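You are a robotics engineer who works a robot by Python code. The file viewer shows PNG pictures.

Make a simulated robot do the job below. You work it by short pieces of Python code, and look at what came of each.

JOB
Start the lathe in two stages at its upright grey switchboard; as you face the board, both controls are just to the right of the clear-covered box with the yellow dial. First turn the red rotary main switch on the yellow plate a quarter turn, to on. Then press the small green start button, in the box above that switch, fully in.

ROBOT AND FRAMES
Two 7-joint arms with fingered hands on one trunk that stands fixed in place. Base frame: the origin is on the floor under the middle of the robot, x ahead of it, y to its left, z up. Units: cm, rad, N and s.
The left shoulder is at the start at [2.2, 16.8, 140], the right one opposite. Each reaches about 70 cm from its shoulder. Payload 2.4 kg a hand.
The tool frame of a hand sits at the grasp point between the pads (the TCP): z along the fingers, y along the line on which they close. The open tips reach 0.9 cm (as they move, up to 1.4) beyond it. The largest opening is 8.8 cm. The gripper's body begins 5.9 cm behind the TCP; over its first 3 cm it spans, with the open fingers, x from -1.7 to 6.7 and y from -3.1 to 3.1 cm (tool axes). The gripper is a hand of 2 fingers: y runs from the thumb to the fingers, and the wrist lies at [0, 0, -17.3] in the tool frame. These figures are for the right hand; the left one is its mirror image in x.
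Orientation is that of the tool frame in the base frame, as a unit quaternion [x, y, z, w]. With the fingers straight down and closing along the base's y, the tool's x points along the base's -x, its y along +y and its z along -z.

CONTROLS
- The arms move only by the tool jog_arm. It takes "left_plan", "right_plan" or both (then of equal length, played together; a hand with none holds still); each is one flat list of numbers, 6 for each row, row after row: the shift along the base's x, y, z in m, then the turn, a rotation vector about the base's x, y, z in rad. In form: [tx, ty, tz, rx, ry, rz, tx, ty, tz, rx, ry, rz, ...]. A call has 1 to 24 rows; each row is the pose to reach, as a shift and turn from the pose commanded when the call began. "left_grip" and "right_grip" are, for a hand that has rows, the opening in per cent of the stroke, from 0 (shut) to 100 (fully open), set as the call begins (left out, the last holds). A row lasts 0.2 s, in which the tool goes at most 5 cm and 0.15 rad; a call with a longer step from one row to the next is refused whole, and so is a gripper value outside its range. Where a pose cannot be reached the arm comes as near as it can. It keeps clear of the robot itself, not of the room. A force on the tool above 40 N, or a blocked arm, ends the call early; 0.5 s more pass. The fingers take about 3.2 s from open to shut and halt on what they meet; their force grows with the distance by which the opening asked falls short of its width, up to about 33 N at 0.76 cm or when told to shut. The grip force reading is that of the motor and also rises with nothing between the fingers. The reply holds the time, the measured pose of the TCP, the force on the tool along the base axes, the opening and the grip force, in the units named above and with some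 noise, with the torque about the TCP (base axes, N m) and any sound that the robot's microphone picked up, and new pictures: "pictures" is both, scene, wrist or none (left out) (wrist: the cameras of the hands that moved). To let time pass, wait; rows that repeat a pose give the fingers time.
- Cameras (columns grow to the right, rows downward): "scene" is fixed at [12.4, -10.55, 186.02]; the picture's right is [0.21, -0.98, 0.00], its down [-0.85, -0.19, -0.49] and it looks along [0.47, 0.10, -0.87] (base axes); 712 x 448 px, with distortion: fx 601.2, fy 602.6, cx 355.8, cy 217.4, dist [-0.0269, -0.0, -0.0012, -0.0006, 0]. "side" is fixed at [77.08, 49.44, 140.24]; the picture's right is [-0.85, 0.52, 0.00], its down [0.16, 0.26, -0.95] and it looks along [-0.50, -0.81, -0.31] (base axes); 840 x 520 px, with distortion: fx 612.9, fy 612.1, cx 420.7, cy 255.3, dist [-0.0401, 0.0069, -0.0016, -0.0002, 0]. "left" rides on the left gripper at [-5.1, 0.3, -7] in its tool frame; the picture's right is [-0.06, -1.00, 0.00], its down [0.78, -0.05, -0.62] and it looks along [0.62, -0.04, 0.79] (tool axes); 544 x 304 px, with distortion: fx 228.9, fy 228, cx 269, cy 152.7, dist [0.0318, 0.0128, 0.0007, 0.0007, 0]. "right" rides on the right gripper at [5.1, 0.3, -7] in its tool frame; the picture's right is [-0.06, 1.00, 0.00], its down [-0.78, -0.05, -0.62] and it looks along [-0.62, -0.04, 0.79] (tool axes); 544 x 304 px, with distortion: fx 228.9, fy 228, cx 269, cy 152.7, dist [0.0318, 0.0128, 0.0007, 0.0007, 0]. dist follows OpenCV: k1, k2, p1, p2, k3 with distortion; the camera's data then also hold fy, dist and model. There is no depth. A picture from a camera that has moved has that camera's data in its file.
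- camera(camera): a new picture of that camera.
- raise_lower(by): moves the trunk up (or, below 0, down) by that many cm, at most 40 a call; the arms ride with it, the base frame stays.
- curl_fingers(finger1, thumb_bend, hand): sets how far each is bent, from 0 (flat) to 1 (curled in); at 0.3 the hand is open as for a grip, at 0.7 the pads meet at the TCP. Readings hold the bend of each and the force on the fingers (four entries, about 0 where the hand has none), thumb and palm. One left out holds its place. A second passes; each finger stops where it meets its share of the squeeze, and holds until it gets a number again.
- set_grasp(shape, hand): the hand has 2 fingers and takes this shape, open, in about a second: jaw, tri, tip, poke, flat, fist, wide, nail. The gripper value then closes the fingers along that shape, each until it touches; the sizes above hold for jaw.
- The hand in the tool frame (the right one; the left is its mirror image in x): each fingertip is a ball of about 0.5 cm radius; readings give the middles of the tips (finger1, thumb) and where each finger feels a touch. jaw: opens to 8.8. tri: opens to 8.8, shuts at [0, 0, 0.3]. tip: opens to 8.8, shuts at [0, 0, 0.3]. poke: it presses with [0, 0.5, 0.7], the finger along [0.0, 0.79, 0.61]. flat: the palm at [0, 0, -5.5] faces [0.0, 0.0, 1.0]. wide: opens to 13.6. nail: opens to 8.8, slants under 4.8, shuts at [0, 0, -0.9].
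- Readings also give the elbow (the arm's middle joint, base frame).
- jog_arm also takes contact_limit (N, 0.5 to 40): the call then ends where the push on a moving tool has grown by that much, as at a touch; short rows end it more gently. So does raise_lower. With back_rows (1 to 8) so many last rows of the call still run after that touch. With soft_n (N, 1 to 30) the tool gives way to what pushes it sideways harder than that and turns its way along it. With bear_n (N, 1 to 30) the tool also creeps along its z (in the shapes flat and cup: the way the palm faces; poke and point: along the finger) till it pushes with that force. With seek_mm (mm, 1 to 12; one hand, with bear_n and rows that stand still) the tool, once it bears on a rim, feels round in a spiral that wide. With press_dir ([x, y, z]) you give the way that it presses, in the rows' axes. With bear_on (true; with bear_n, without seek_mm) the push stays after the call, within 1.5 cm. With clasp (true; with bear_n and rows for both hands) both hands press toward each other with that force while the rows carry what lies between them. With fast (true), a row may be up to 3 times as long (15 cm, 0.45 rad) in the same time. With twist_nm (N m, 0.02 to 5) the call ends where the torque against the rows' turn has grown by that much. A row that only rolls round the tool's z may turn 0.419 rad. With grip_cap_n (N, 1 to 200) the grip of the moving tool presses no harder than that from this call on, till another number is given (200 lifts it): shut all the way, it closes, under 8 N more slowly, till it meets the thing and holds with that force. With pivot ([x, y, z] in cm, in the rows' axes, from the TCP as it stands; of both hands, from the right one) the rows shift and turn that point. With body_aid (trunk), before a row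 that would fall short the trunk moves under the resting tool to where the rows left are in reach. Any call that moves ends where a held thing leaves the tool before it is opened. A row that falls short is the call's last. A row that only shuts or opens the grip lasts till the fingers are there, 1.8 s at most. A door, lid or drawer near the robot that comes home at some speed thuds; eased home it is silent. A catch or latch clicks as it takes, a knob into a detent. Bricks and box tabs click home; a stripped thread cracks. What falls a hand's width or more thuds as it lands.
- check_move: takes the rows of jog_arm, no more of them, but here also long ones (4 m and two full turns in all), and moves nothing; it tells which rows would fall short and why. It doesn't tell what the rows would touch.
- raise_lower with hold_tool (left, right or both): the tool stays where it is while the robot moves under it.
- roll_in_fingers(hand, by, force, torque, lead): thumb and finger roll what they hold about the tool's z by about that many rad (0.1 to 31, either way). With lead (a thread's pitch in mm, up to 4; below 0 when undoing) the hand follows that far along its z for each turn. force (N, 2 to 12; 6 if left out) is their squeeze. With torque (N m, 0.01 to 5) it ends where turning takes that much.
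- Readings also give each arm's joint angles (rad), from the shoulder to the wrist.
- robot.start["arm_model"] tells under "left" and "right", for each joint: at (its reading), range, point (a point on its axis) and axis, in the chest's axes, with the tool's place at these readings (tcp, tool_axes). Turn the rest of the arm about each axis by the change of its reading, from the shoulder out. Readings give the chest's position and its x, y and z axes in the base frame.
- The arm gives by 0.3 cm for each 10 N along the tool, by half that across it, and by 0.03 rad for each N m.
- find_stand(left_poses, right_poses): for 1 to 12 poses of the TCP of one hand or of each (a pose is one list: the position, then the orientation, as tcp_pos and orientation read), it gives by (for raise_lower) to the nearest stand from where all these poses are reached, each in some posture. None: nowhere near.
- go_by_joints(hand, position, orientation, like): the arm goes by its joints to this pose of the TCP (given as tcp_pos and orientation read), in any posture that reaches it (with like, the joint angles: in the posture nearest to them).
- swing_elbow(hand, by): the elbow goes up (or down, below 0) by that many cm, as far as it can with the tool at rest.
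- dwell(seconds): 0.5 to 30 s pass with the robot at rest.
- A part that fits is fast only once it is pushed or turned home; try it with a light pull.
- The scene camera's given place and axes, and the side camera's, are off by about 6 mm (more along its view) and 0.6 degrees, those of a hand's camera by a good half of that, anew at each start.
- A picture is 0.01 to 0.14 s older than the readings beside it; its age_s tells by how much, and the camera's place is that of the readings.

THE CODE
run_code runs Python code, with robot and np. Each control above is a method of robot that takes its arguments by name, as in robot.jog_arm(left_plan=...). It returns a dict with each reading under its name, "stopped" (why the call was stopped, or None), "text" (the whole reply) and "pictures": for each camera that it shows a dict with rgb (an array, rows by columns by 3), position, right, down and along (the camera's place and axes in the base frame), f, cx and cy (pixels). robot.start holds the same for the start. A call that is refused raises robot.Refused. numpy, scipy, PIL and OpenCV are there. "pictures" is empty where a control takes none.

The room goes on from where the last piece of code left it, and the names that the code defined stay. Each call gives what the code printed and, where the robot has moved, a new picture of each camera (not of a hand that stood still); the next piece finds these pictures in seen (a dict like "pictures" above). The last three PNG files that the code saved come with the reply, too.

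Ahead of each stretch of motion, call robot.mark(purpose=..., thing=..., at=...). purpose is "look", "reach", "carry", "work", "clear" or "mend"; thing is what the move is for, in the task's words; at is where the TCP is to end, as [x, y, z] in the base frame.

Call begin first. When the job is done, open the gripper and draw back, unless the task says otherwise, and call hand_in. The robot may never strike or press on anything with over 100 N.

Request:
begin()

```text
The code runs in /workdir/runs/start0.
clock: 0.0
left_tcp_pos: [34.56, 9.34, 134.03]
left_orientation: [0.0, 1.0, 0.0, -0.001]
left_wrist_force: [0.0, -0.6, -0.1]
left_moment: [0.02, -0.02, 0.02]
left_finger_gap: 8.81
left_finger_force: 0.0
left_shape: jaw
left_bend: [0.3, 0.3]
left_finger forces: [0.0, 0.0, 0.0, 0.0, 0.0, 0.0]
left_fingertips: [[-0.02, 4.97, 0.33], [-0.01, -5.05, 0.23]]
left_joint angles: [1.63, 0.644, -1.201, 1.902, -1.395, 1.934, -0.272]
left_elbow: [25.39, 30.94, 142.22]
right_tcp_pos: [35.72, -20.59, 129.92]
right_orientation: [0.0, 1.0, 0.0, -0.001]
right_wrist_force: [-0.5, -0.2, -0.6]
right_moment: [-0.02, -0.01, -0.02]
right_finger_gap: 8.79
right_finger_force: 0.1
right_shape: jaw
right_bend: [0.3, 0.3]
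right_finger forces: [0.1, 0.1, 0.0, 0.1, 0.0, 0.0]
right_fingertips: [[0.04, 4.87, 0.42], [0.01, -4.89, 0.28]]
right_joint angles: [1.309, 0.939, -0.939, 1.934, -1.58, 2.011, 2.513]
right_elbow: [19.89, -37.61, 136.58]
trunk travel left (down, up): [-62.9, 22.1]
chest position: [0.64, -0.09, 140.03]
chest axes: [[0.9999, 0.0002, -0.011], [-0.0002, 1.0, 0.0005], [0.011, -0.0005, 0.9999]]
at 0 s; pictures: scene, right, left, side
```

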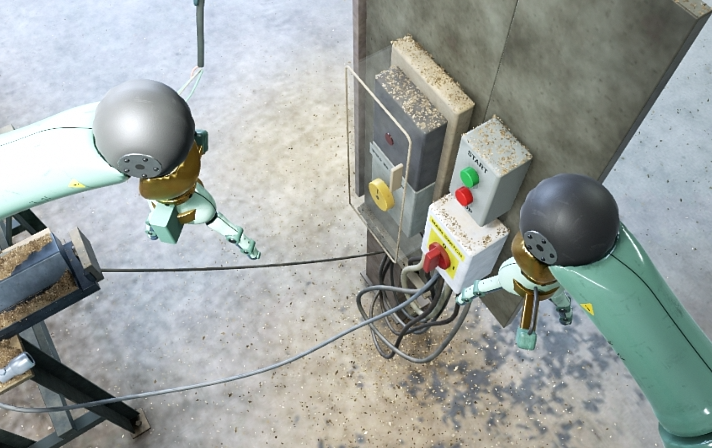

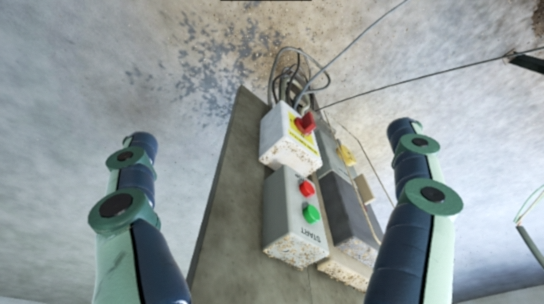

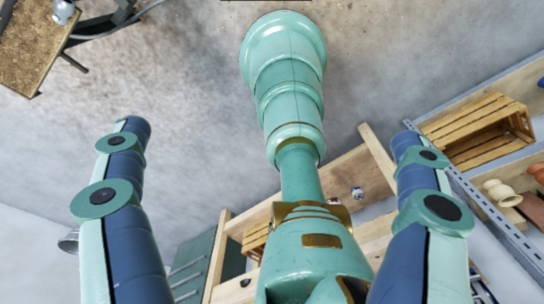

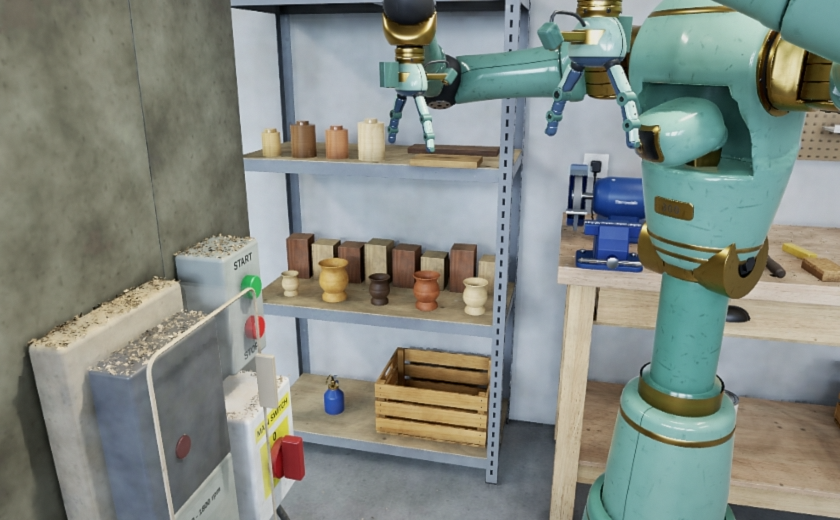

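```python
from PIL import Image
import cv2
S=robot.start
print(S.keys())
P=S['pictures']
for k,v in P.items():
    print(k,{a:(b if a!='rgb' else b.shape) for a,b in v.items()})
print(S['arm_model'])
def crop(p,box,sc,name):
    im=Image.fromarray(p['rgb']).crop(box)
    im=im.resize((im.width*sc,im.height*sc),Image.BICUBIC); im.save(name)
crop(P['scene'],(400,110,540,310),6,'a.png')
crop(P['side'],(160,220,330,520),4,'b.png')
crop(P['right'],(240,80,390,290),5,'c.png')
```

```text
dict_keys(['stopped', 'text', 'clock', 'left_tcp_pos', 'left_orientation', 'left_wrist_force', 'left_moment', 'left_finger_gap', 'left_finger_force', 'left_shape', 'left_bend', 'left_finger forces', 'left_fingertips', 'left_joint angles', 'left_elbow', 'right_tcp_pos', 'right_orientation', 'right_wrist_force', 'right_moment', 'right_finger_gap', 'right_finger_force', 'right_shape', 'right_bend', 'right_finger forces', 'right_fingertips', 'right_joint angles', 'right_elbow', 'trunk travel left (down, up)', 'chest position', 'chest axes', 'pictures', 'arm_model'])
scene {'position': array([ 12.4 , -10.55, 186.02]), 'right': array([ 0.2149, -0.9766,  0.    ]), 'down': array([-0.8534, -0.1878, -0.4862]), 'along': array([ 0.4748,  0.1045, -0.8739]), 'f': 601.2, 'cx': 355.8, 'cy': 217.4, 'fy': 602.6, 'dist': array([-0.0269, -0.    , -0.0012, -0.0006,  0.    ]), 'model': 'radial', 'age_s': 0.121, 'rgb': (448, 712, 3)}
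right {'position': array([ 30.62, -20.39, 137.05]), 'right': array([6.180e-02, 9.981e-01, 3.000e-04]), 'down': array([ 0.7846, -0.0487,  0.618 ]), 'along': array([ 0.6169, -0.038 , -0.7861]), 'f': 228.9, 'cx': 269.0, 'cy': 152.7, 'fy': 228.0, 'dist': array([0.0318, 0.0128, 0.0007, 0.0007, 0.    ]), 'model': 'radial', 'age_s': 0.055, 'rgb': (304, 544, 3)}
left {'position': array([ 39.64,   9.59, 141.17]), 'right': array([ 6.070e-02, -9.981e-01,  4.000e-04]), 'down': array([-0.7835, -0.0473,  0.6196]), 'along': array([-0.6184, -0.0379, -0.7849]), 'f': 228.9, 'cx': 269.0, 'cy': 152.7, 'fy': 228.0, 'dist': array([0.0318, 0.0128, 0.0007, 0.0007, 0.    ]), 'model': 'radial', 'age_s': 0.047, 'rgb': (304, 544, 3)}
side {'position': array([ 77.08,  49.44, 140.24]), 'right': array([-0.8527,  0.5224,  0.    ]), 'down': array([ 0.1595,  0.2603, -0.9523]), 'along': array([-0.4975, -0.812 , -0.3052]), 'f': 612.9, 'cx': 420.7, 'cy': 255.3, 'fy': 612.1, 'dist': array([-0.0401,  0.0069, -0.0016, -0.0002,  0.    ]), 'model': 'radial', 'age_s': 0.125, 'rgb': (520, 840, 3)}
{'left': {'at': [1.62996, 0.64403, -1.20061, 1.90258, -1.39452, 1.93382, -0.2721], 'range': [[-1.15192, 2.96706], [-0.40143, 2.56563], [-2.56563, 2.56563], [0.03491, 2.51327], [-2.86234, 2.86234], [-2.00713, 2.00713], [-3.00197, 3.00197]], 'point': [[1.54, 10.44, 0.03], [1.54, 16.85, 0.03], [8.01, 21.72, 0.43], [24.59, 31.04, 2.46], [29.12, 24.74, 5.81], [33.31, 9.46, 11.9], [33.38, 9.46, 6.4]], 'axis': [[0.0, -1.0, 0.0005], [-0.0625, 0.0005, 0.998], [-0.7981, -0.6005, -0.0497], [0.2751, -0.2897, -0.9167], [-0.247, 0.9002, -0.3586], [0.963, 0.2692, 0.0125], [-0.0131, 0.0003, 0.9999]], 'slides': [False, False, False, False, False, False, False], 'tcp': [33.53, 9.46, -5.41], 'tool_axes': [[-0.9999, -0.0005, -0.0131], [-0.0005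, 1.0, -0.0004], [0.0131, -0.0003, -0.9999]]}, 'right': {'at': [1.309, 0.93811, -0.93864, 1.93417, -1.5797, 2.01027, 2.51345], 'range': [[-1.15192, 2.96706], [-0.40143, 2.56563], [-2.56563, 2.56563], [0.03491, 2.51327], [-2.86234, 2.86234], [-2.00713, 2.00713], [-3.00197, 3.00197]], 'point': [[1.54, -10.31, 0.04], [1.54, -16.71, 0.05], [6.18, -23.26, -1.18], [19.14, -37.21, -2.92], [25.57, -32.97, 0.54], [34.5, -20.53, 7.87], [34.57, -20.53, 2.37]], 'axis': [[0.0, -1.0, 0.0005], [-0.2556, -0.0005, -0.9668], [0.5716, -0.8066, -0.1507], [-0.2546, -0.349, 0.9019], [0.526, 0.7326, 0.4319], [-0.8092, 0.5874, -0.011], [0.0132, -0.0006, -0.9999]], 'slides': [False, False, False, False, False, False, False], 'tcp': [34.72, -20.54, -9.44], 'tool_axes': [[-0.9999, -0.0002, -0.0132], [-0.0002, 1.0, -0.0006], [0.0132, -0.0006, -0.9999]]}}
at 0 s; pictures: a.png, b.png, c.png
```

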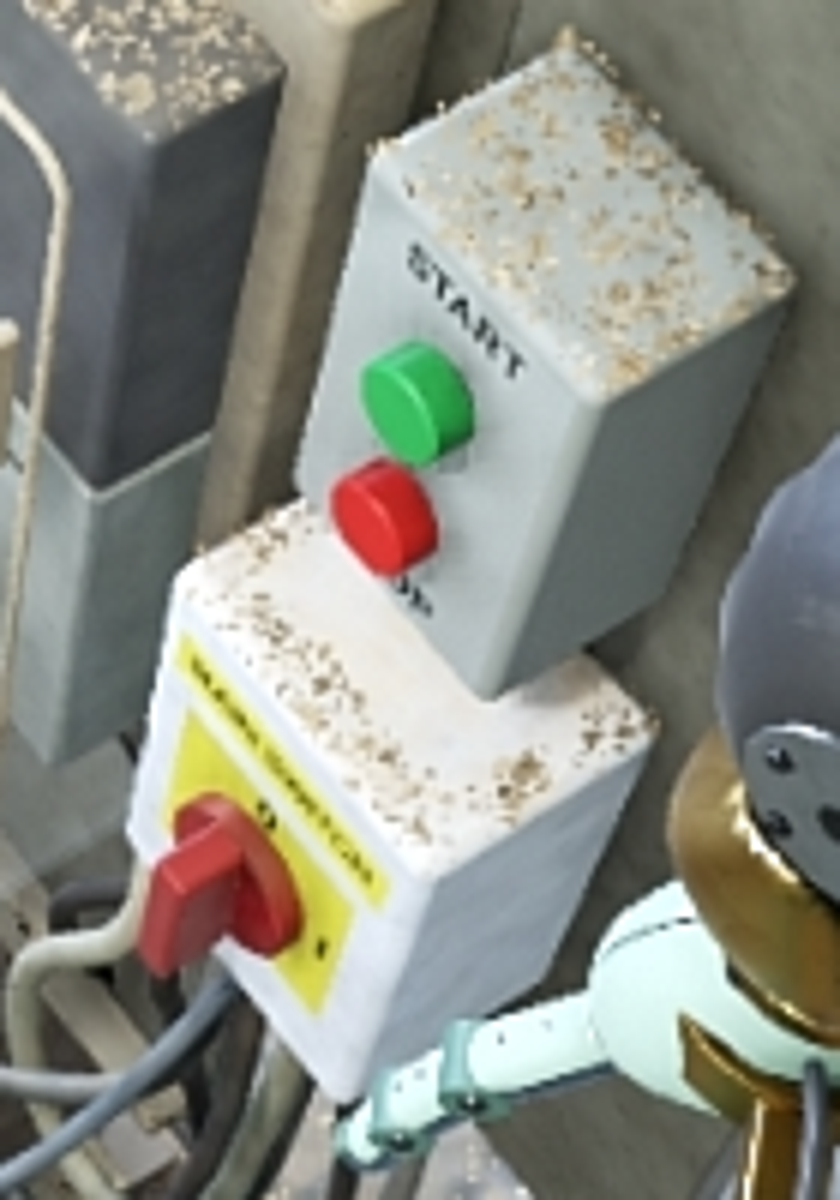

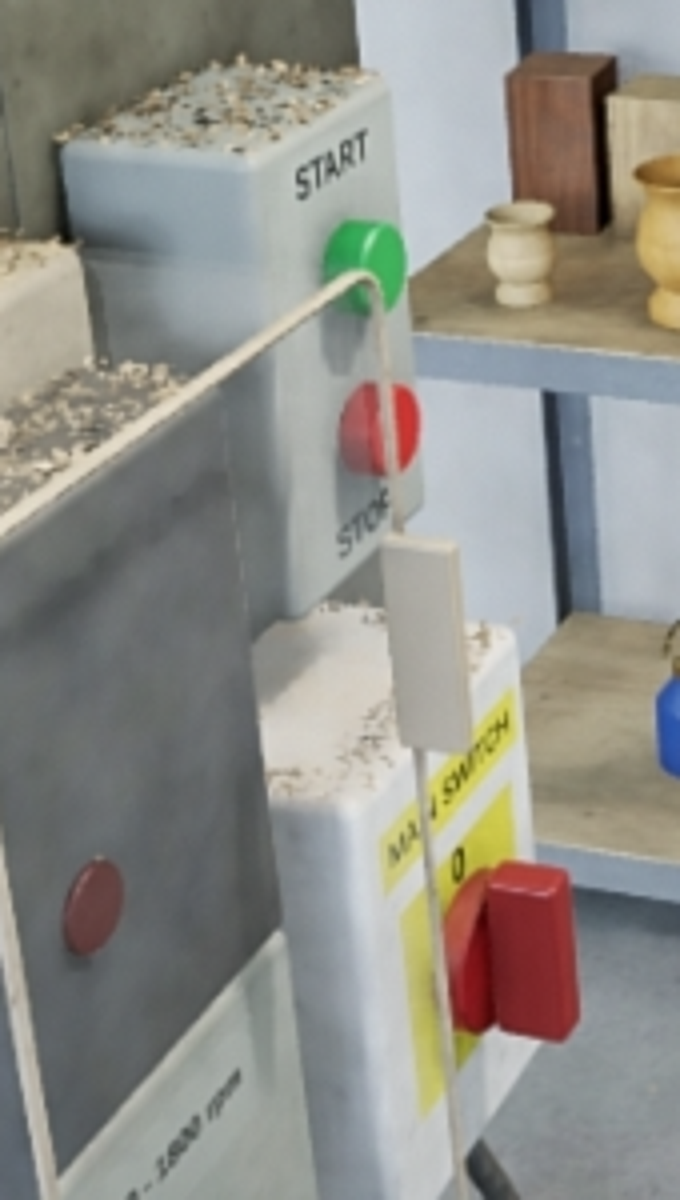

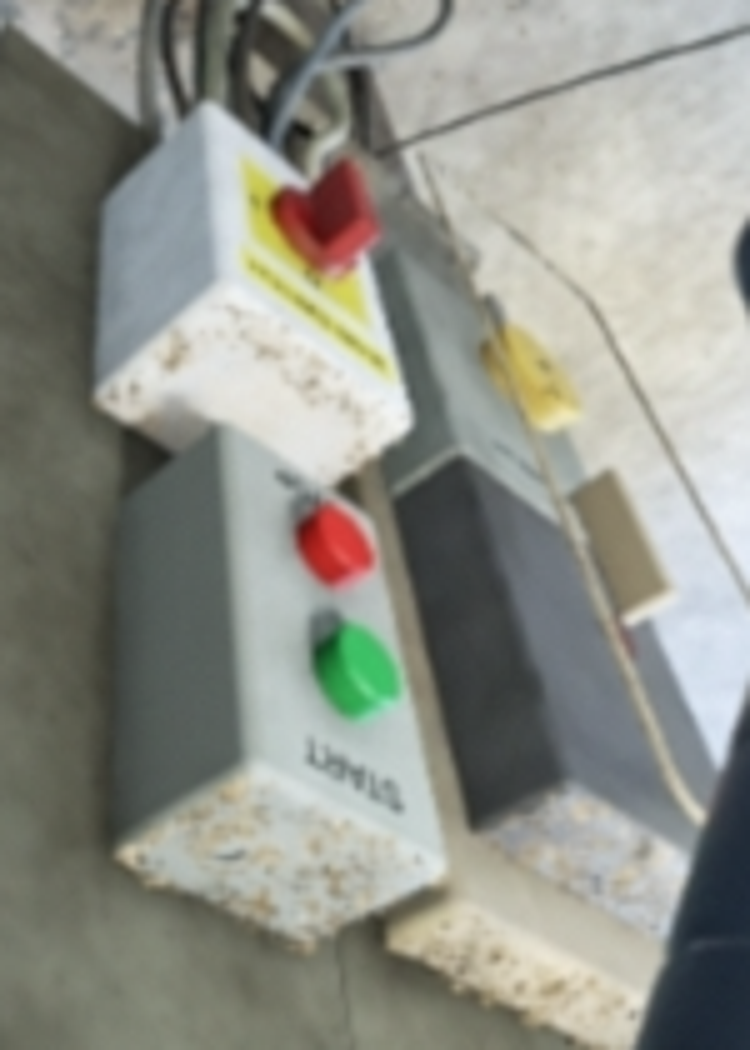

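```python
def ray(p,uv):
    K=np.array([[p['f'],0,p['cx']],[0,p.get('fy',p['f']),p['cy']],[0,0,1]])
    n=cv2.undistortPoints(np.array([[uv]],float),K,np.array(p['dist'],float))[0,0]
    d=n[0]*np.array(p['right'])+n[1]*np.array(p['down'])+np.array(p['along'])
    return np.array(p['position'],float),d/np.linalg.norm(d)
def proj(p,X):
    X=np.atleast_2d(X).astype(float)-p['position']
    R=np.array([p['right'],p['down'],p['along']])
    K=np.array([[p['f'],0,p['cx']],[0,p.get('fy',p['f']),p['cy']],[0,0,1]])
    return cv2.projectPoints(X@R.T,np.zeros(3),np.zeros(3),K,np.array(p['dist'],float))[0][:,0]
def tri(obs):
    A=np.zeros((3,3));b=np.zeros(3);rs=[]
    for p,uv in obs:
        o,d=ray(p,uv);M=np.eye(3)-np.outer(d,d);A+=M;b+=M@o;rs.append((o,M))
    X=np.linalg.solve(A,b)
    return X,[round(float(np.linalg.norm(M@(X-o))),2) for o,M in rs]
sa=lambda u,v:(P['scene'],(400+(u+.5)/6-.5,110+(v+.5)/6-.5))
sb=lambda u,v:(P['side'],(160+(u+.5)/4-.5,220+(v+.5)/4-.5))
sc=lambda u,v:(P['right'],(240+(u+.5)/5-.5,80+(v+.5)/5-.5))
feat={
'green face':[sa(396,412),sb(385,268),sc(370,668)],
'red face':[sa(362,528),sb(398,427),sc(348,538)],
'startbox TL':[sa(372,165),sb(255,165),sc(443,868)],
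'startbox TR':[sa(598,402),sb(385,80),sc(250,765)],
'startbox TRback':[sa(795,280),sc(115,853)],
'startbox TLback':[sa(570,40),sb(62,145),sc(305,945)],
'startbox BR':[sa(487,698),sb(425,510),sc(217,425)],
'main TL':[sa(180,580),sb(350,810),sc(410,425)],
'main TR':[sa(428,880),sb(515,630),sc(222,283)],
'main TRback':[sa(658,725),sc(97,400)],
'main BR':[sa(340,1105),sc(208,100)],
'knob top front':[sa(170,878),sb(558,880),sc(372,228)],
'knob bot front':[sa(150,965),sb(572,1032),sc(350,160)],
}
F={}
for k,o in feat.items():
    F[k],r=tri(o);print(k,F[k].round(2),r)
```

```text
green face [ 59.37 -15.55 115.86] [0.41, 0.24, 0.19]
red face [ 59.29 -15.55 110.84] [0.39, 0.1, 0.31]
startbox TL [ 63.04 -13.9  120.04] [0.37, 0.25, 0.14]
startbox TR [ 57.73 -19.47 120.09] [0.41, 0.16, 0.29]
startbox TRback [ 62.95 -23.56 119.25] [0.23, 0.23]
startbox TLback [ 67.25 -17.83 120.23] [0.51, 0.3, 0.24]
startbox BR [ 57.81 -19.55 106.27] [0.49, 0.37, 0.13]
main TL [ 62.69 -11.58 101.38] [0.29, 0.05, 0.24]
main TR [ 55.13 -19.2  101.36] [0.39, 0.13, 0.27]
main TRback [ 62.8  -24.94  98.56] [0.4, 0.4]
main BR [ 54.22 -19.11  87.81] [0.4, 0.4]
knob top front [ 56.36 -12.79  96.13] [0.37, 0.03, 0.34]
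knob bot front [ 56.26 -12.87  90.44] [0.37, 0.02, 0.36]
at 0 s; pictures: none, as the robot has not moved
```

```python
crop(P['scene'],(0,0,712,448),2,'a.png')
crop(P['right'],(0,0,544,304),3,'b.png')
crop(P['left'],(0,0,544,304),3,'c.png')
print(tri([(P['scene'],(199,68)),(P['right'],(517,224))]))
print('tab',tri([(P['scene'],(394,168)),sb(458,545),sc(672,598)]))
print('cover TR',tri([(P['scene'],(409,137)),sb(370,280),sc(690,815)]))
from scipy.spatial.transform import Rotation as Rot
for h in ['left','right']:
    R=Rot.from_quat(S[h+'_orientation'])
    T=np.array(S[h+'_tcp_pos'])+R.apply(S[h+'_fingertips'])
    print(h,T,proj(P['scene'],T),proj(P['side'],T))
```

```text
(array([ 81.75322583,  34.12349828, 103.22868394]), [0.03, 0.03])
tab (array([ 61.14130499,  -5.18410659, 112.22715259]), [0.62, 0.36, 0.26])
cover TR (array([ 62.24495104,  -6.8260929 , 118.99728587]), [0.43, 0.33, 0.11])
left [[ 34.57933996  14.31       133.69996066]
 [ 34.56953998   4.29       133.79998046]] [[156.96395305 236.12494578]
 [254.52752417 255.80020695]] [[631.70124045 140.92911551]
 [550.14333804 128.60565332]]
right [[ 35.67916008 -15.72       129.50008084]
 [ 35.70944002 -25.48       129.64002056]] [[456.47246332 303.55744971]
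 [555.19161689 322.64522396]] [[430.77020972 149.02341424]
 [392.76169826 139.62996735]]
at 0 s; pictures: a.png, b.png, c.png
```

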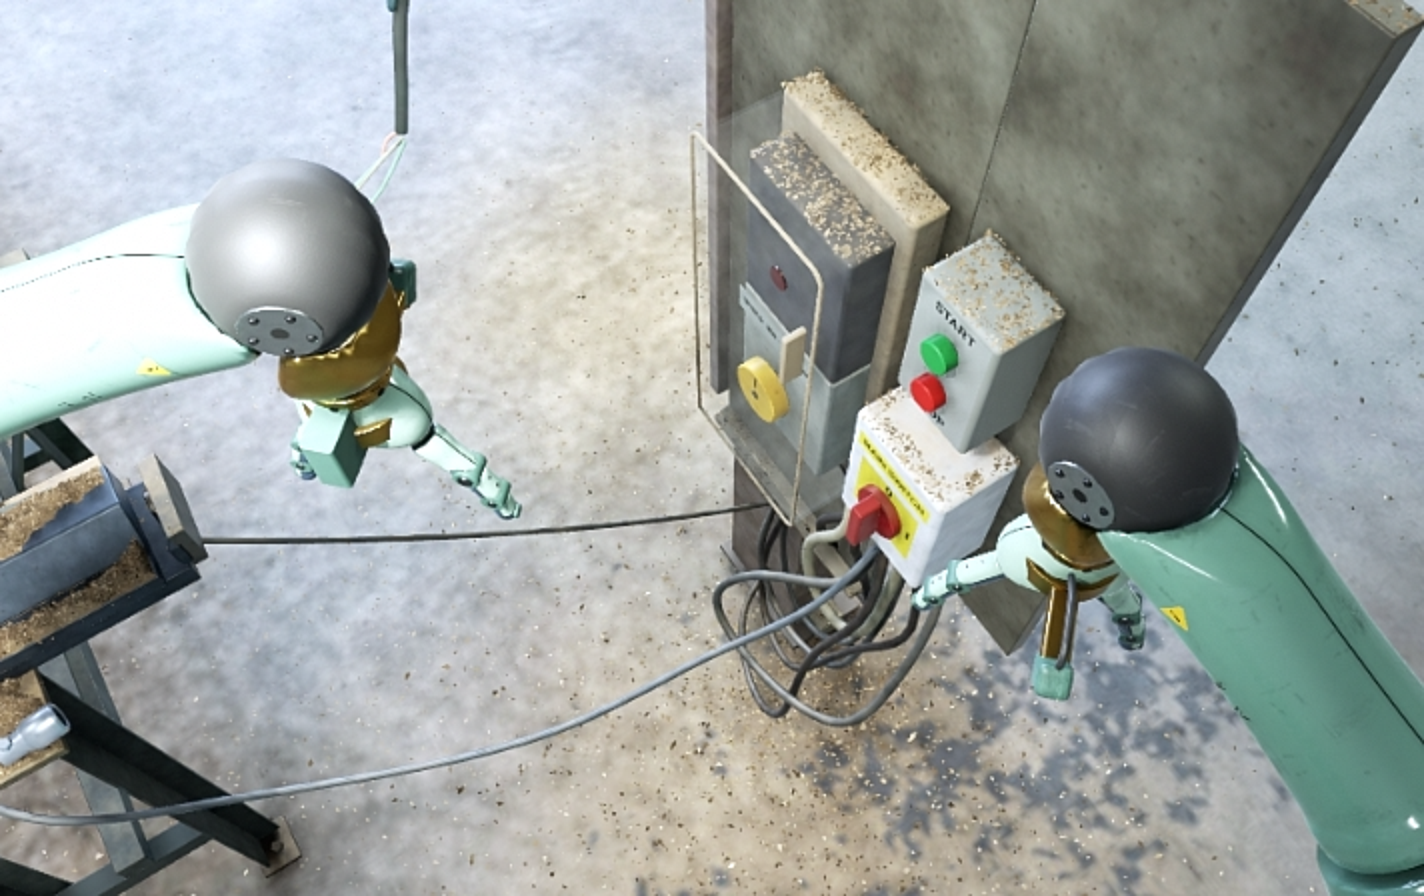

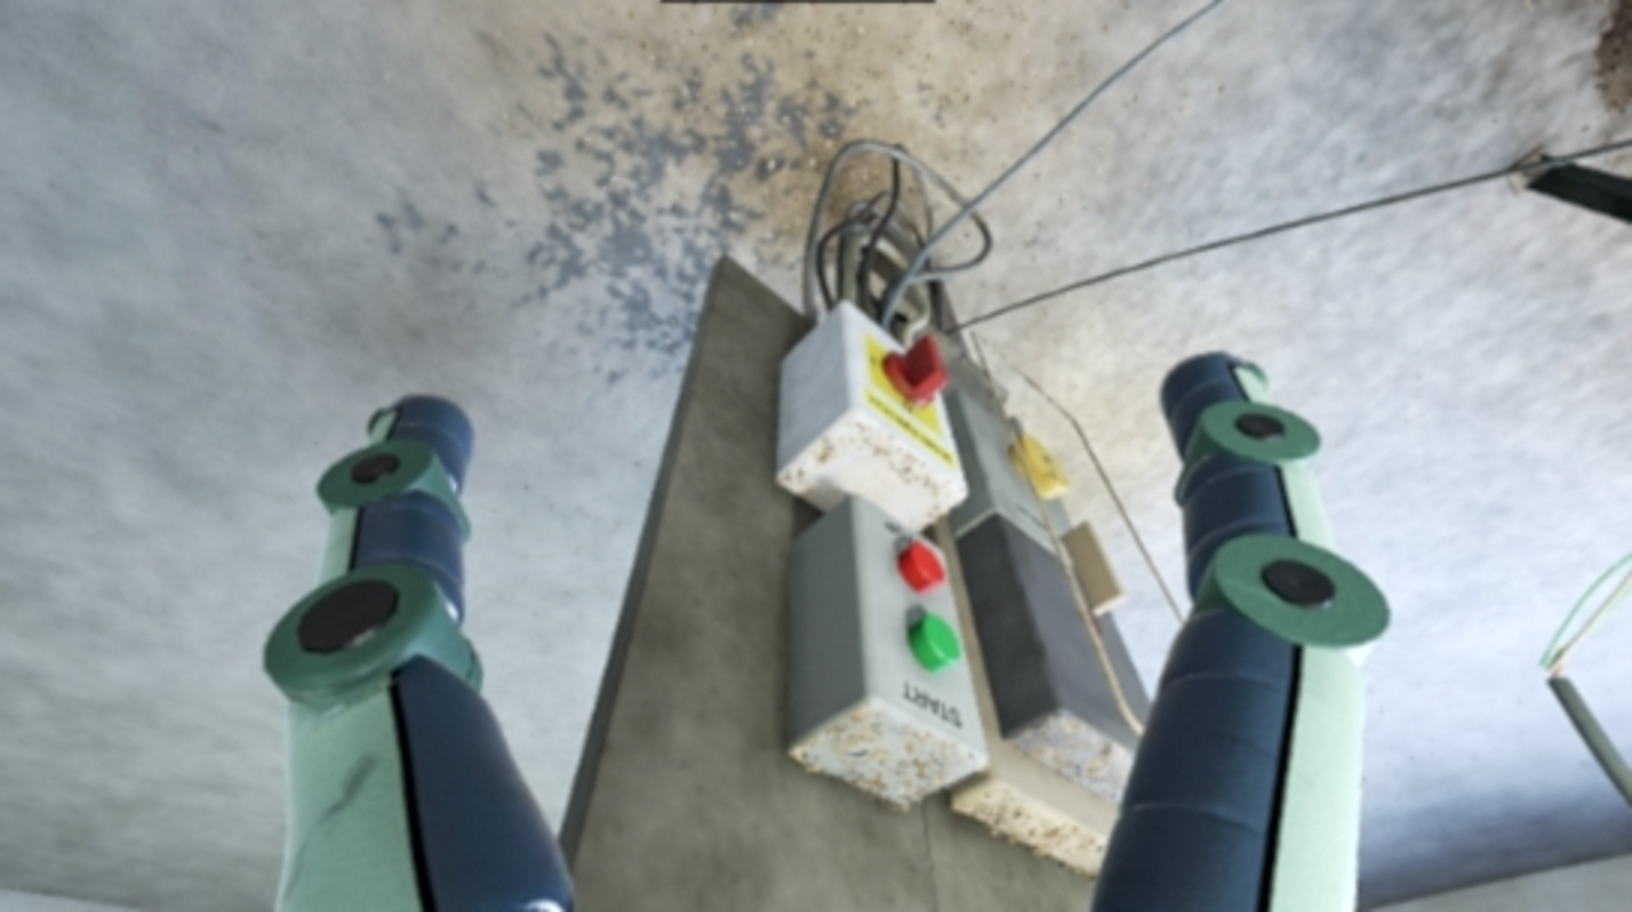

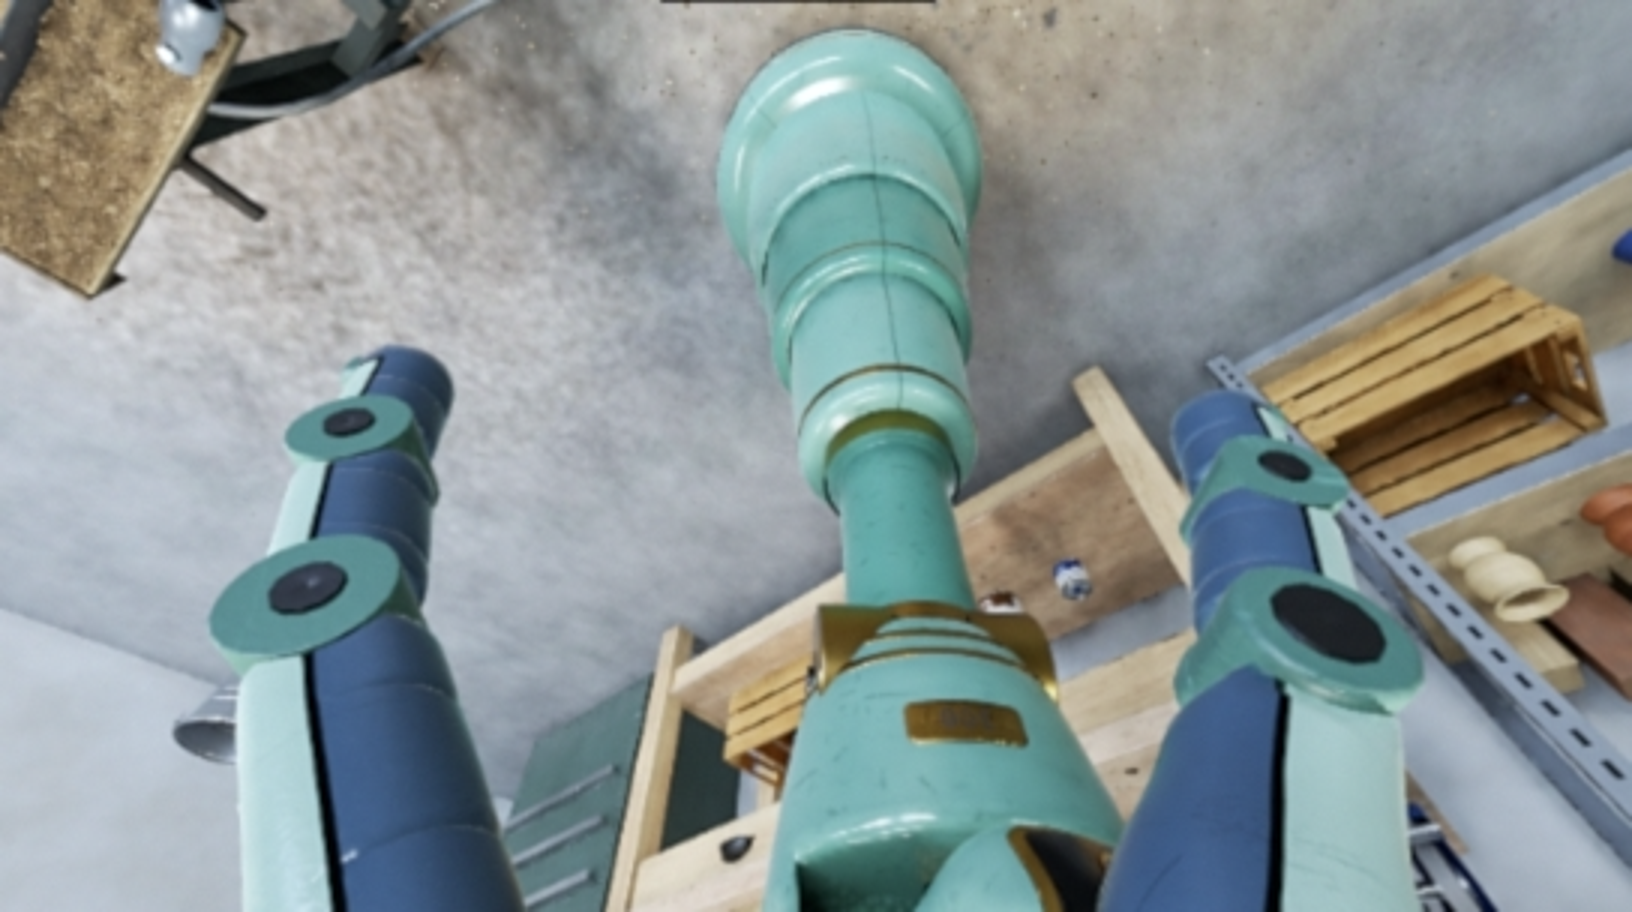

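```python
def curve(pts,n=200):
    pts=np.array(pts,float);t=np.linspace(0,len(pts)-1,n)
    return np.c_[np.interp(t,range(len(pts)),pts[:,0]),np.interp(t,range(len(pts)),pts[:,1])]
g_s=curve(np.array([(875,545),(850,578),(800,612),(720,650),(600,712),(500,750),(400,772),(250,797),(100,818),(20,815)])/2)
for uv in np.array([(888,315),(915,262),(960,215),(1050,135),(1130,65),(1215,5)])/3:
    best=min((tri([(P['scene'],q),(P['right'],uv)]) for q in g_s),key=lambda r:r[1][0]);print('grey',best[0].round(1),best[1])
b_s=curve(np.array([(765,506),(650,522),(500,535),(350,540),(205,541)])/2)
for uv in np.array([(960,327),(1100,278),(1300,222),(1500,177),(1625,145)])/3:
    best=min((tri([(P['scene'],q),(P['right'],uv)]) for q in b_s),key=lambda r:r[1][0]);print('black',best[0].round(1),best[1])
print('lathe shelf corner',tri([(P['scene'],(33,370)),(P['left'],(81,11))]))
for z in (70,90,110):
    o,d=ray(P['scene'],(102,272));print(z,o+d*(z-o[2])/d[2])
yaw=np.radians(-44.5)
a=np.array([np.cos(yaw),np.sin(yaw),0]);up=np.array([0,0,1.]);lf=np.cross(up,a)
R0=Rot.from_matrix(np.c_[-up,lf,a]);R90=Rot.from_rotvec(a*np.pi/2)*R0
K=np.array([56.3,-12.83,93.3]);G=F['green face']
pose=lambda p,R:[*map(float,p),*map(float,R.as_quat())]
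r=robot.find_stand(left_poses=[pose(K-10*a,R0),pose(K+1.5*a,R0),pose(K+1.5*a,R90),pose(K-6*a,R90),pose(G-6*a,R90),pose(G+1*a,R90),pose(G+a,R0)])
print(r['text'])
```

```text
grey [ 59.4 -14.8  79.7] [0.03, 0.03]
grey [ 58.2 -11.3  71.2] [0.05, 0.05]
grey [56.2 -5.9 64.3] [0.01, 0.01]
grey [49.8  3.1 61.4] [0.01, 0.01]
grey [44.6 10.5 59. ] [0.02, 0.02]
grey [40.1 15.9 61.6] [0.03, 0.03]
black [78.6 -1.1 46.8] [0.04, 0.04]
black [70.7 15.9 50.3] [0.03, 0.03]
black [60.7 31.1 61.5] [0.01, 0.01]
black [52.8 36.2 75.1] [0.01, 0.01]
black [50.7 42.4 76.6] [0.0, 0.0]
lathe shelf corner (array([28.08151916, 55.1820597 , 73.70347189]), [0.13, 0.13])
70 [51.03389499 52.812695   70.        ]
90 [44.37402686 41.88997564 90.        ]
110 [ 37.71415874  30.96725628 110.        ]
by: -40.0
at 0 s; pictures: scene, side
```

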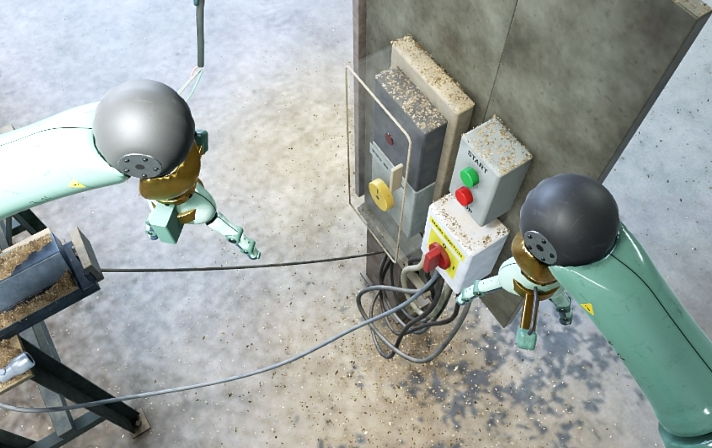

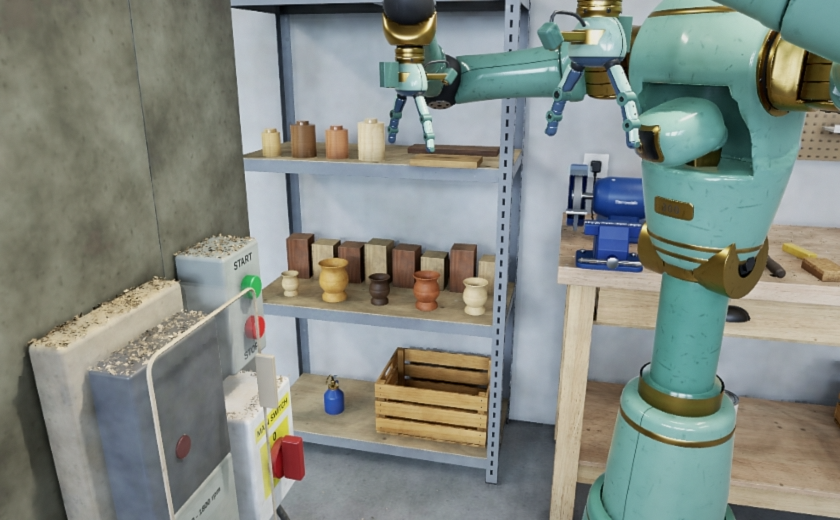

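```python
from scipy.optimize import least_squares
from scipy.spatial.transform import Slerp
AM=S['arm_model']
def fk(q,h='left',chest=None,axes=None):
    m=AM[h];R=np.eye(3);t=np.zeros(3);pts=[]
    for i in range(7):
        p=np.array(m['point'][i]);ax=np.array(m['axis'][i]);ax=ax/np.linalg.norm(ax)
        pts.append(R@p+t)
        Ri=Rot.from_rotvec(ax*(q[i]-m['at'][i])).as_matrix()
        t=t+R@(p-Ri@p);R=R@Ri
    C=np.array(axes).T
    return C@(R@m['tcp']+t)+chest,Rot.from_matrix(C@R@np.array(m['tool_axes']).T),np.array(pts)@C.T+chest
def ik(p,R,q0,chest,axes,h='left'):
    rg=np.array(AM[h]['range'])
    def f(q):
        pp,RR,_=fk(q,h,chest,axes)
        return np.r_[pp-p,30*(RR*R.inv()).as_rotvec(),0.3*(q-q0)]
    s=least_squares(f,np.clip(q0,rg[:,0]+1e-3,rg[:,1]-1e-3),bounds=(rg[:,0],rg[:,1]))
    return s.x,np.linalg.norm(s.fun[:6])
np.set_printoptions(precision=2,suppress=True,linewidth=160)
for dz in (-30,-35,-40):
    ch=np.array(S['chest position'])+[0,0,dz];ax=S['chest axes']
    q=np.array(S['left_joint angles']);p=np.array(S['left_tcp_pos'])+[0,0,dz];R=Rot.from_quat(S['left_orientation'])
    print(dz)
    for p1,R1 in [(K-10*a,R0),(K+1.5*a,R0),(K+1.5*a,R90),(K-6*a,R90),(G-6*a,R90),(G+a,R90)]:
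        sl=Slerp([0,1],Rot.concatenate([R,R1]));me=0
        for t in np.linspace(0,1,9)[1:]:
            q,e=ik(p+(p1-p)*t,sl(t),q,ch,ax);me=max(me,e)
        p,R=p1,R1
        print(q,round(me,2),fk(q,'left',ch,ax)[2][3])
```

```text
-30
[ 0.66  0.36 -0.9   1.62 -2.86  0.22 -1.14] 0.02 [19.4  24.17 90.37]
[ 1.   -0.02 -1.08  0.86 -2.79 -0.06 -1.1 ] 0.0 [25.49 13.73 96.41]
[ 1.   -0.02 -1.07  0.86 -2.86 -0.06 -2.6 ] 0.0 [25.45 13.69 96.36]
[ 0.76  0.24 -0.95  1.41 -2.86  0.16 -2.7 ] 0.0 [21.75 21.03 91.68]
[ 1.35  0.16 -0.97  1.35 -2.47  0.53 -2.69] 0.0 [ 28.86  18.91 105.38]
[ 1.58 -0.09 -1.24  0.75 -1.96  0.23 -3.  ] 0.02 [ 28.87  11.75 110.97]
-35
[ 0.78  0.4  -0.92  1.72 -2.86  0.35 -1.02] 0.01 [21.27 25.21 87.65]
[ 1.07  0.03 -1.08  1.02 -2.78  0.1  -1.04] 0.0 [26.47 15.18 92.97]
[ 1.08  0.03 -1.1   1.02 -2.86  0.09 -2.51] 0.0 [26.55 15.27 93.13]
[ 0.87  0.28 -0.97  1.52 -2.86  0.29 -2.59] 0.0 [23.37 22.09 88.89]
[ 1.51  0.16 -1.02  1.29 -2.34  0.56 -2.68] 0.0 [ 29.28  18.75 104.6 ]
[ 1.79 -0.1  -1.52  0.68 -1.6   0.19 -3.  ] 0.45 [ 28.18  11.4  110.83]
-40
[ 0.95  0.45 -1.    1.79 -2.86  0.45 -0.85] 0.01 [23.56 26.49 86.38]
[ 1.19  0.07 -1.14  1.11 -2.79  0.2  -0.9 ] 0.0 [27.74 16.3  90.82]
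[ 1.21  0.08 -1.18  1.11 -2.86  0.19 -2.35] 0.0 [27.88 16.5  91.24]
[ 1.03  0.33 -1.05  1.59 -2.86  0.39 -2.42] 0.0 [25.36 23.31 87.47]
[ 1.7   0.15 -1.13  1.17 -2.15  0.53 -2.69] 0.0 [ 28.91  18.49 104.62]
[ 1.88 -0.12 -1.48  0.64 -1.57  0.27 -3.  ] 1.53 [ 27.42  10.88 108.22]
at 0 s; pictures: none, as the robot has not moved
```

```python
for n,(p,R) in {'pre':(K-10*a,R0),'g0':(K+1.5*a,R0),'g90':(K+1.5*a,R90),'back':(K-6*a,R90),'Gpre':(G-6*a,R90),'G90':(G+a,R90),'G0':(G+a,R0)}.items():
    print(n,robot.find_stand(left_poses=[pose(p,R)])['text'])
```

```text
pre by: -30.0
g0 by: -50.0
g90 by: -50.0
back by: -30.0
Gpre by: -30.0
G90 by: -30.0
G0 by: -30.0
at 0 s; pictures: scene, side
```

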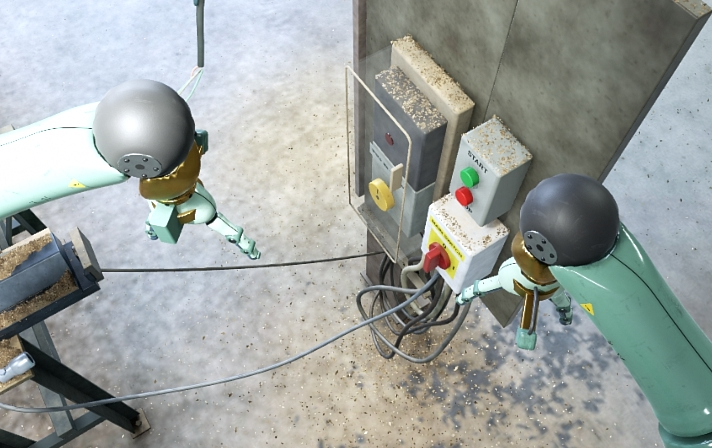

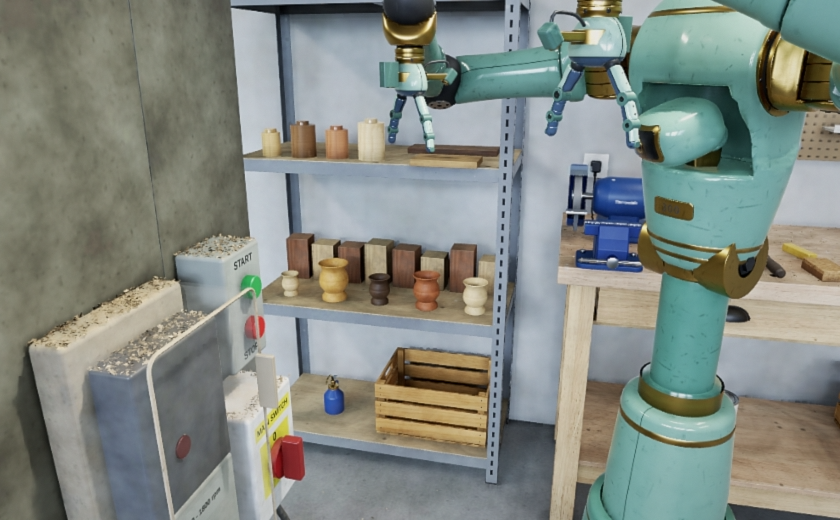

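```python
def rows(p0,Rs,way):
    out=[]
    for p,R in way: out+= [*((np.array(p)-p0)/100),*(R*Rs.inv()).as_rotvec()]
    return [float(x) for x in out]
def seg(p0,Ra,p1,Rb,n,ease=False):
    sl=Slerp([0,1],Rot.concatenate([Ra,Rb]));ts=np.linspace(0,1,n+1)[1:]
    if ease: ts=np.clip(0.5*ts+0.5*(1-np.cos(np.pi*ts))/2,0,1)
    return [(p0+(p1-p0)*t,sl(t)) for t in ts]
for dz in (-30,-35,-40):
    p0=np.array(S['left_tcp_pos'])+[0,0,dz];Rs=Rot.from_quat(S['left_orientation'])
    way=seg(p0,Rs,K-8*a,R0,6)+seg(K-8*a,R0,K+1.5*a,R0,2)+seg(K+1.5*a,R0,K+1.5*a,R90,4)+[(K-5*a,R90)]+seg(K-5*a,R90,G-6*a,R0,4)+[(G+a,R0)]
    print(dz,robot.check_move(left_plan=rows(p0,Rs,way))['text'])
```

```text
-30 every row is in reach
left fingertips at the last pose, as now bent (base frame): [[63.6, -12.9, 146.0], [56.7, -20.0, 146.0]]
-35 every row is in reach
left fingertips at the last pose, as now bent (base frame): [[63.6, -12.9, 151.0], [56.7, -20.0, 151.0]]
-40 left hand would fall short: row 18 (row 18: the arm is stretched; short by 0.5 cm and 0.0 rad; the last pose is in reach with the trunk moved by 5.0 cm; with body_aid the robot looks for a place from which the rows are in reach)
left fingertips at the last pose, as now bent (base frame): [[63.6, -12.9, 156.0], [56.7, -20.0, 156.0]]
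at 0 s; pictures: scene, side
```

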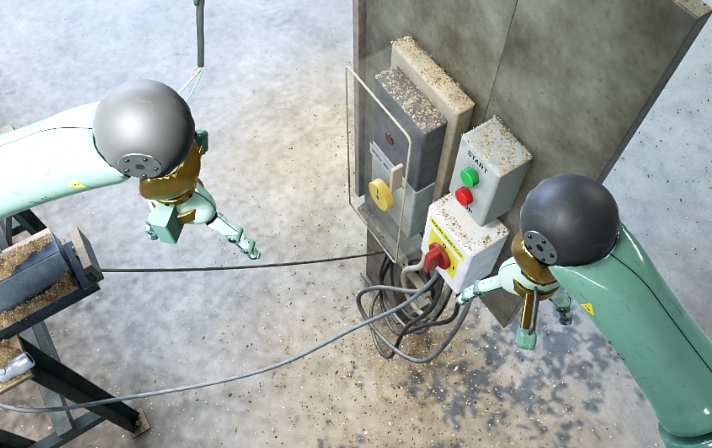

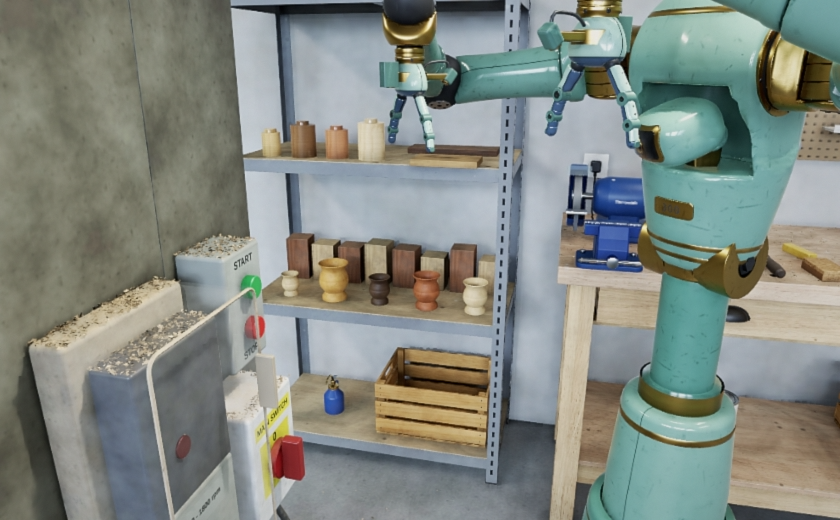

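```python
robot.mark(purpose='reach',thing='red rotary main switch',at=[float(x) for x in K-7*a])
r=robot.raise_lower(by=-34)
print(r['text'])
```

```text
clock: 4.7
left_tcp_pos: [34.49, 9.35, 100.2]
left_orientation: [0.0, 1.0, 0.001, -0.001]
left_wrist_force: [-0.2, -0.1, -0.4]
left_moment: [0.0, -0.01, 0.01]
left_finger_gap: 8.81
left_finger_force: 0.1
left_shape: jaw
left_bend: [0.3, 0.3]
left_finger forces: [0.0, 0.1, 0.1, 0.1, 0.1, 0.0]
left_fingertips: [[-0.02, 4.97, 0.33], [-0.01, -5.05, 0.23]]
left_joint angles: [1.658, 0.644, -1.068, 2.028, -1.372, 2.012, -0.15]
left_elbow: [28.08, 31.26, 106.6]
right_tcp_pos: [35.62, -20.53, 96.11]
right_orientation: [0.0, 1.0, 0.001, -0.001]
right_wrist_force: [-0.3, 0.6, -0.1]
right_moment: [0.02, 0.01, 0.0]
right_finger_gap: 8.79
right_finger_force: 0.0
right_shape: jaw
right_bend: [0.3, 0.3]
right_finger forces: [0.1, 0.0, 0.1, 0.0, 0.1, 0.0]
right_fingertips: [[0.04, 4.87, 0.42], [-0.01, -5.0, 0.32]]
right_joint angles: [1.4, 1.0, -0.906, 2.063, -1.515, 2.009, 2.592]
right_elbow: [20.93, -38.46, 102.66]
trunk travel left (down, up): [-28.9, 56.1]
chest position: [3.43, -0.05, 106.18]
chest axes: [[0.9923, 0.0001, -0.1241], [0.0, 1.0, 0.0005], [0.1241, -0.0005, 0.9923]]
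at 5 s; pictures: scene, right, left, side
```

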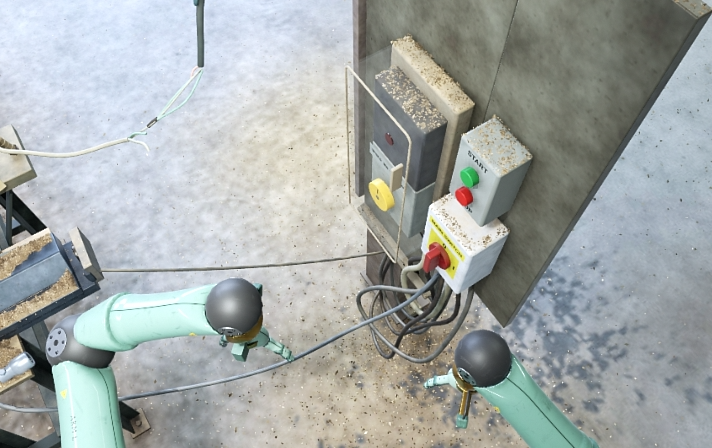

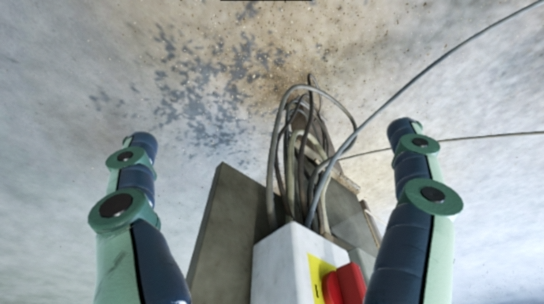

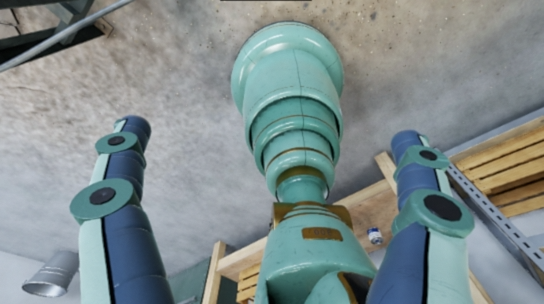

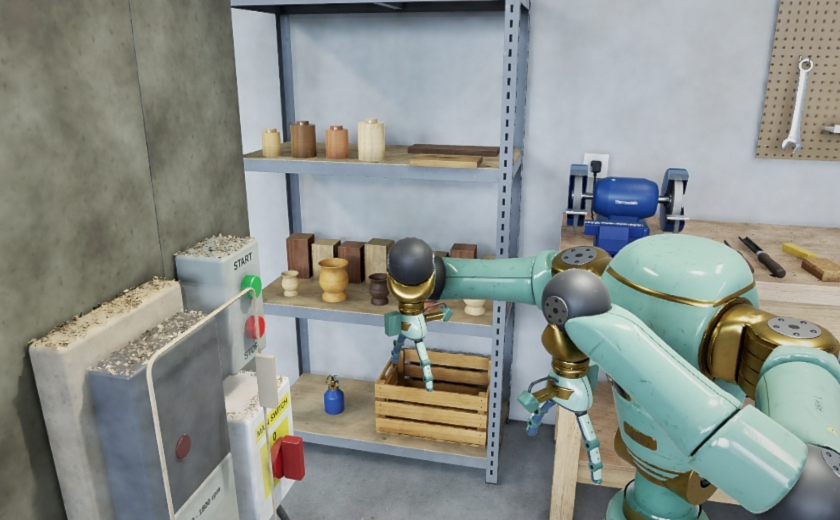

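```python
P1=dict(seen)
last=r
cp=np.array(r['left_tcp_pos']);cR=Rot.from_quat(r['left_orientation'])
tgt=K-6*a
way=seg(cp,cR,tgt,R0,16,True)
plan=rows(cp,cR,way)
c=robot.check_move(left_plan=rows(cp,cR,way+[(K+1.5*a,R0)]+seg(K+1.5*a,R0,K+1.5*a,R90,4)));print(c['text'])
if 'every row is in reach' in c['text']:
    robot.mark(purpose='reach',thing='red rotary main switch',at=[float(x) for x in tgt])
    r=robot.jog_arm(left_plan=plan,left_grip=50);print(r['text']);cp,cR=tgt,R0
```

```text
every row is in reach
left fingertips at the last pose, as now bent (base frame): [[57.5, -14.1, 98.2], [57.5, -14.0, 88.3]]
clock: 9.0
left_tcp_pos: [51.95, -8.74, 93.29]
left_orientation: [0.268, 0.654, -0.267, 0.655]
left_wrist_force: [0.2, -0.2, 0.1]
left_moment: [0.02, 0.01, 0.01]
left_finger_gap: 4.49
left_finger_force: 0.1
left_shape: jaw
left_bend: [0.5, 0.51]
left_finger forces: [0.0, 0.0, 0.1, 0.1, 0.1, 0.0]
left_fingertips: [[-0.02, 2.73, 0.48], [0.1, -2.86, 0.4]]
left_joint angles: [0.826, 0.272, -0.864, 1.686, -2.868, 0.387, -1.148]
left_elbow: [23.53, 21.9, 86.84]
right_tcp_pos: [35.65, -20.7, 96.02]
right_orientation: [0.0, 1.0, 0.001, -0.001]
right_wrist_force: [0.2, 1.1, -0.2]
right_moment: [-0.03, -0.03, -0.01]
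right_finger_gap: 8.79
right_finger_force: 0.1
right_shape: jaw
right_bend: [0.3, 0.3]
right_finger forces: [0.1, 0.0, 0.1, 0.0, 0.0, 0.0]
right_fingertips: [[0.04, 4.87, 0.42], [-0.01, -5.0, 0.32]]
right_joint angles: [1.4, 1.002, -0.904, 2.063, -1.513, 2.011, 2.592]
right_elbow: [21.01, -38.44, 102.72]
left joints allow a turn about the tool's z of: [1.745, -2.269]
trunk travel left (down, up): [-28.9, 56.1]
chest position: [3.46, -0.16, 106.06]
chest axes: [[0.9922, 0.0001, -0.1249], [0.0, 1.0, 0.001], [0.1249, -0.0009, 0.9922]]
at 9 s; pictures: scene, left, side
```

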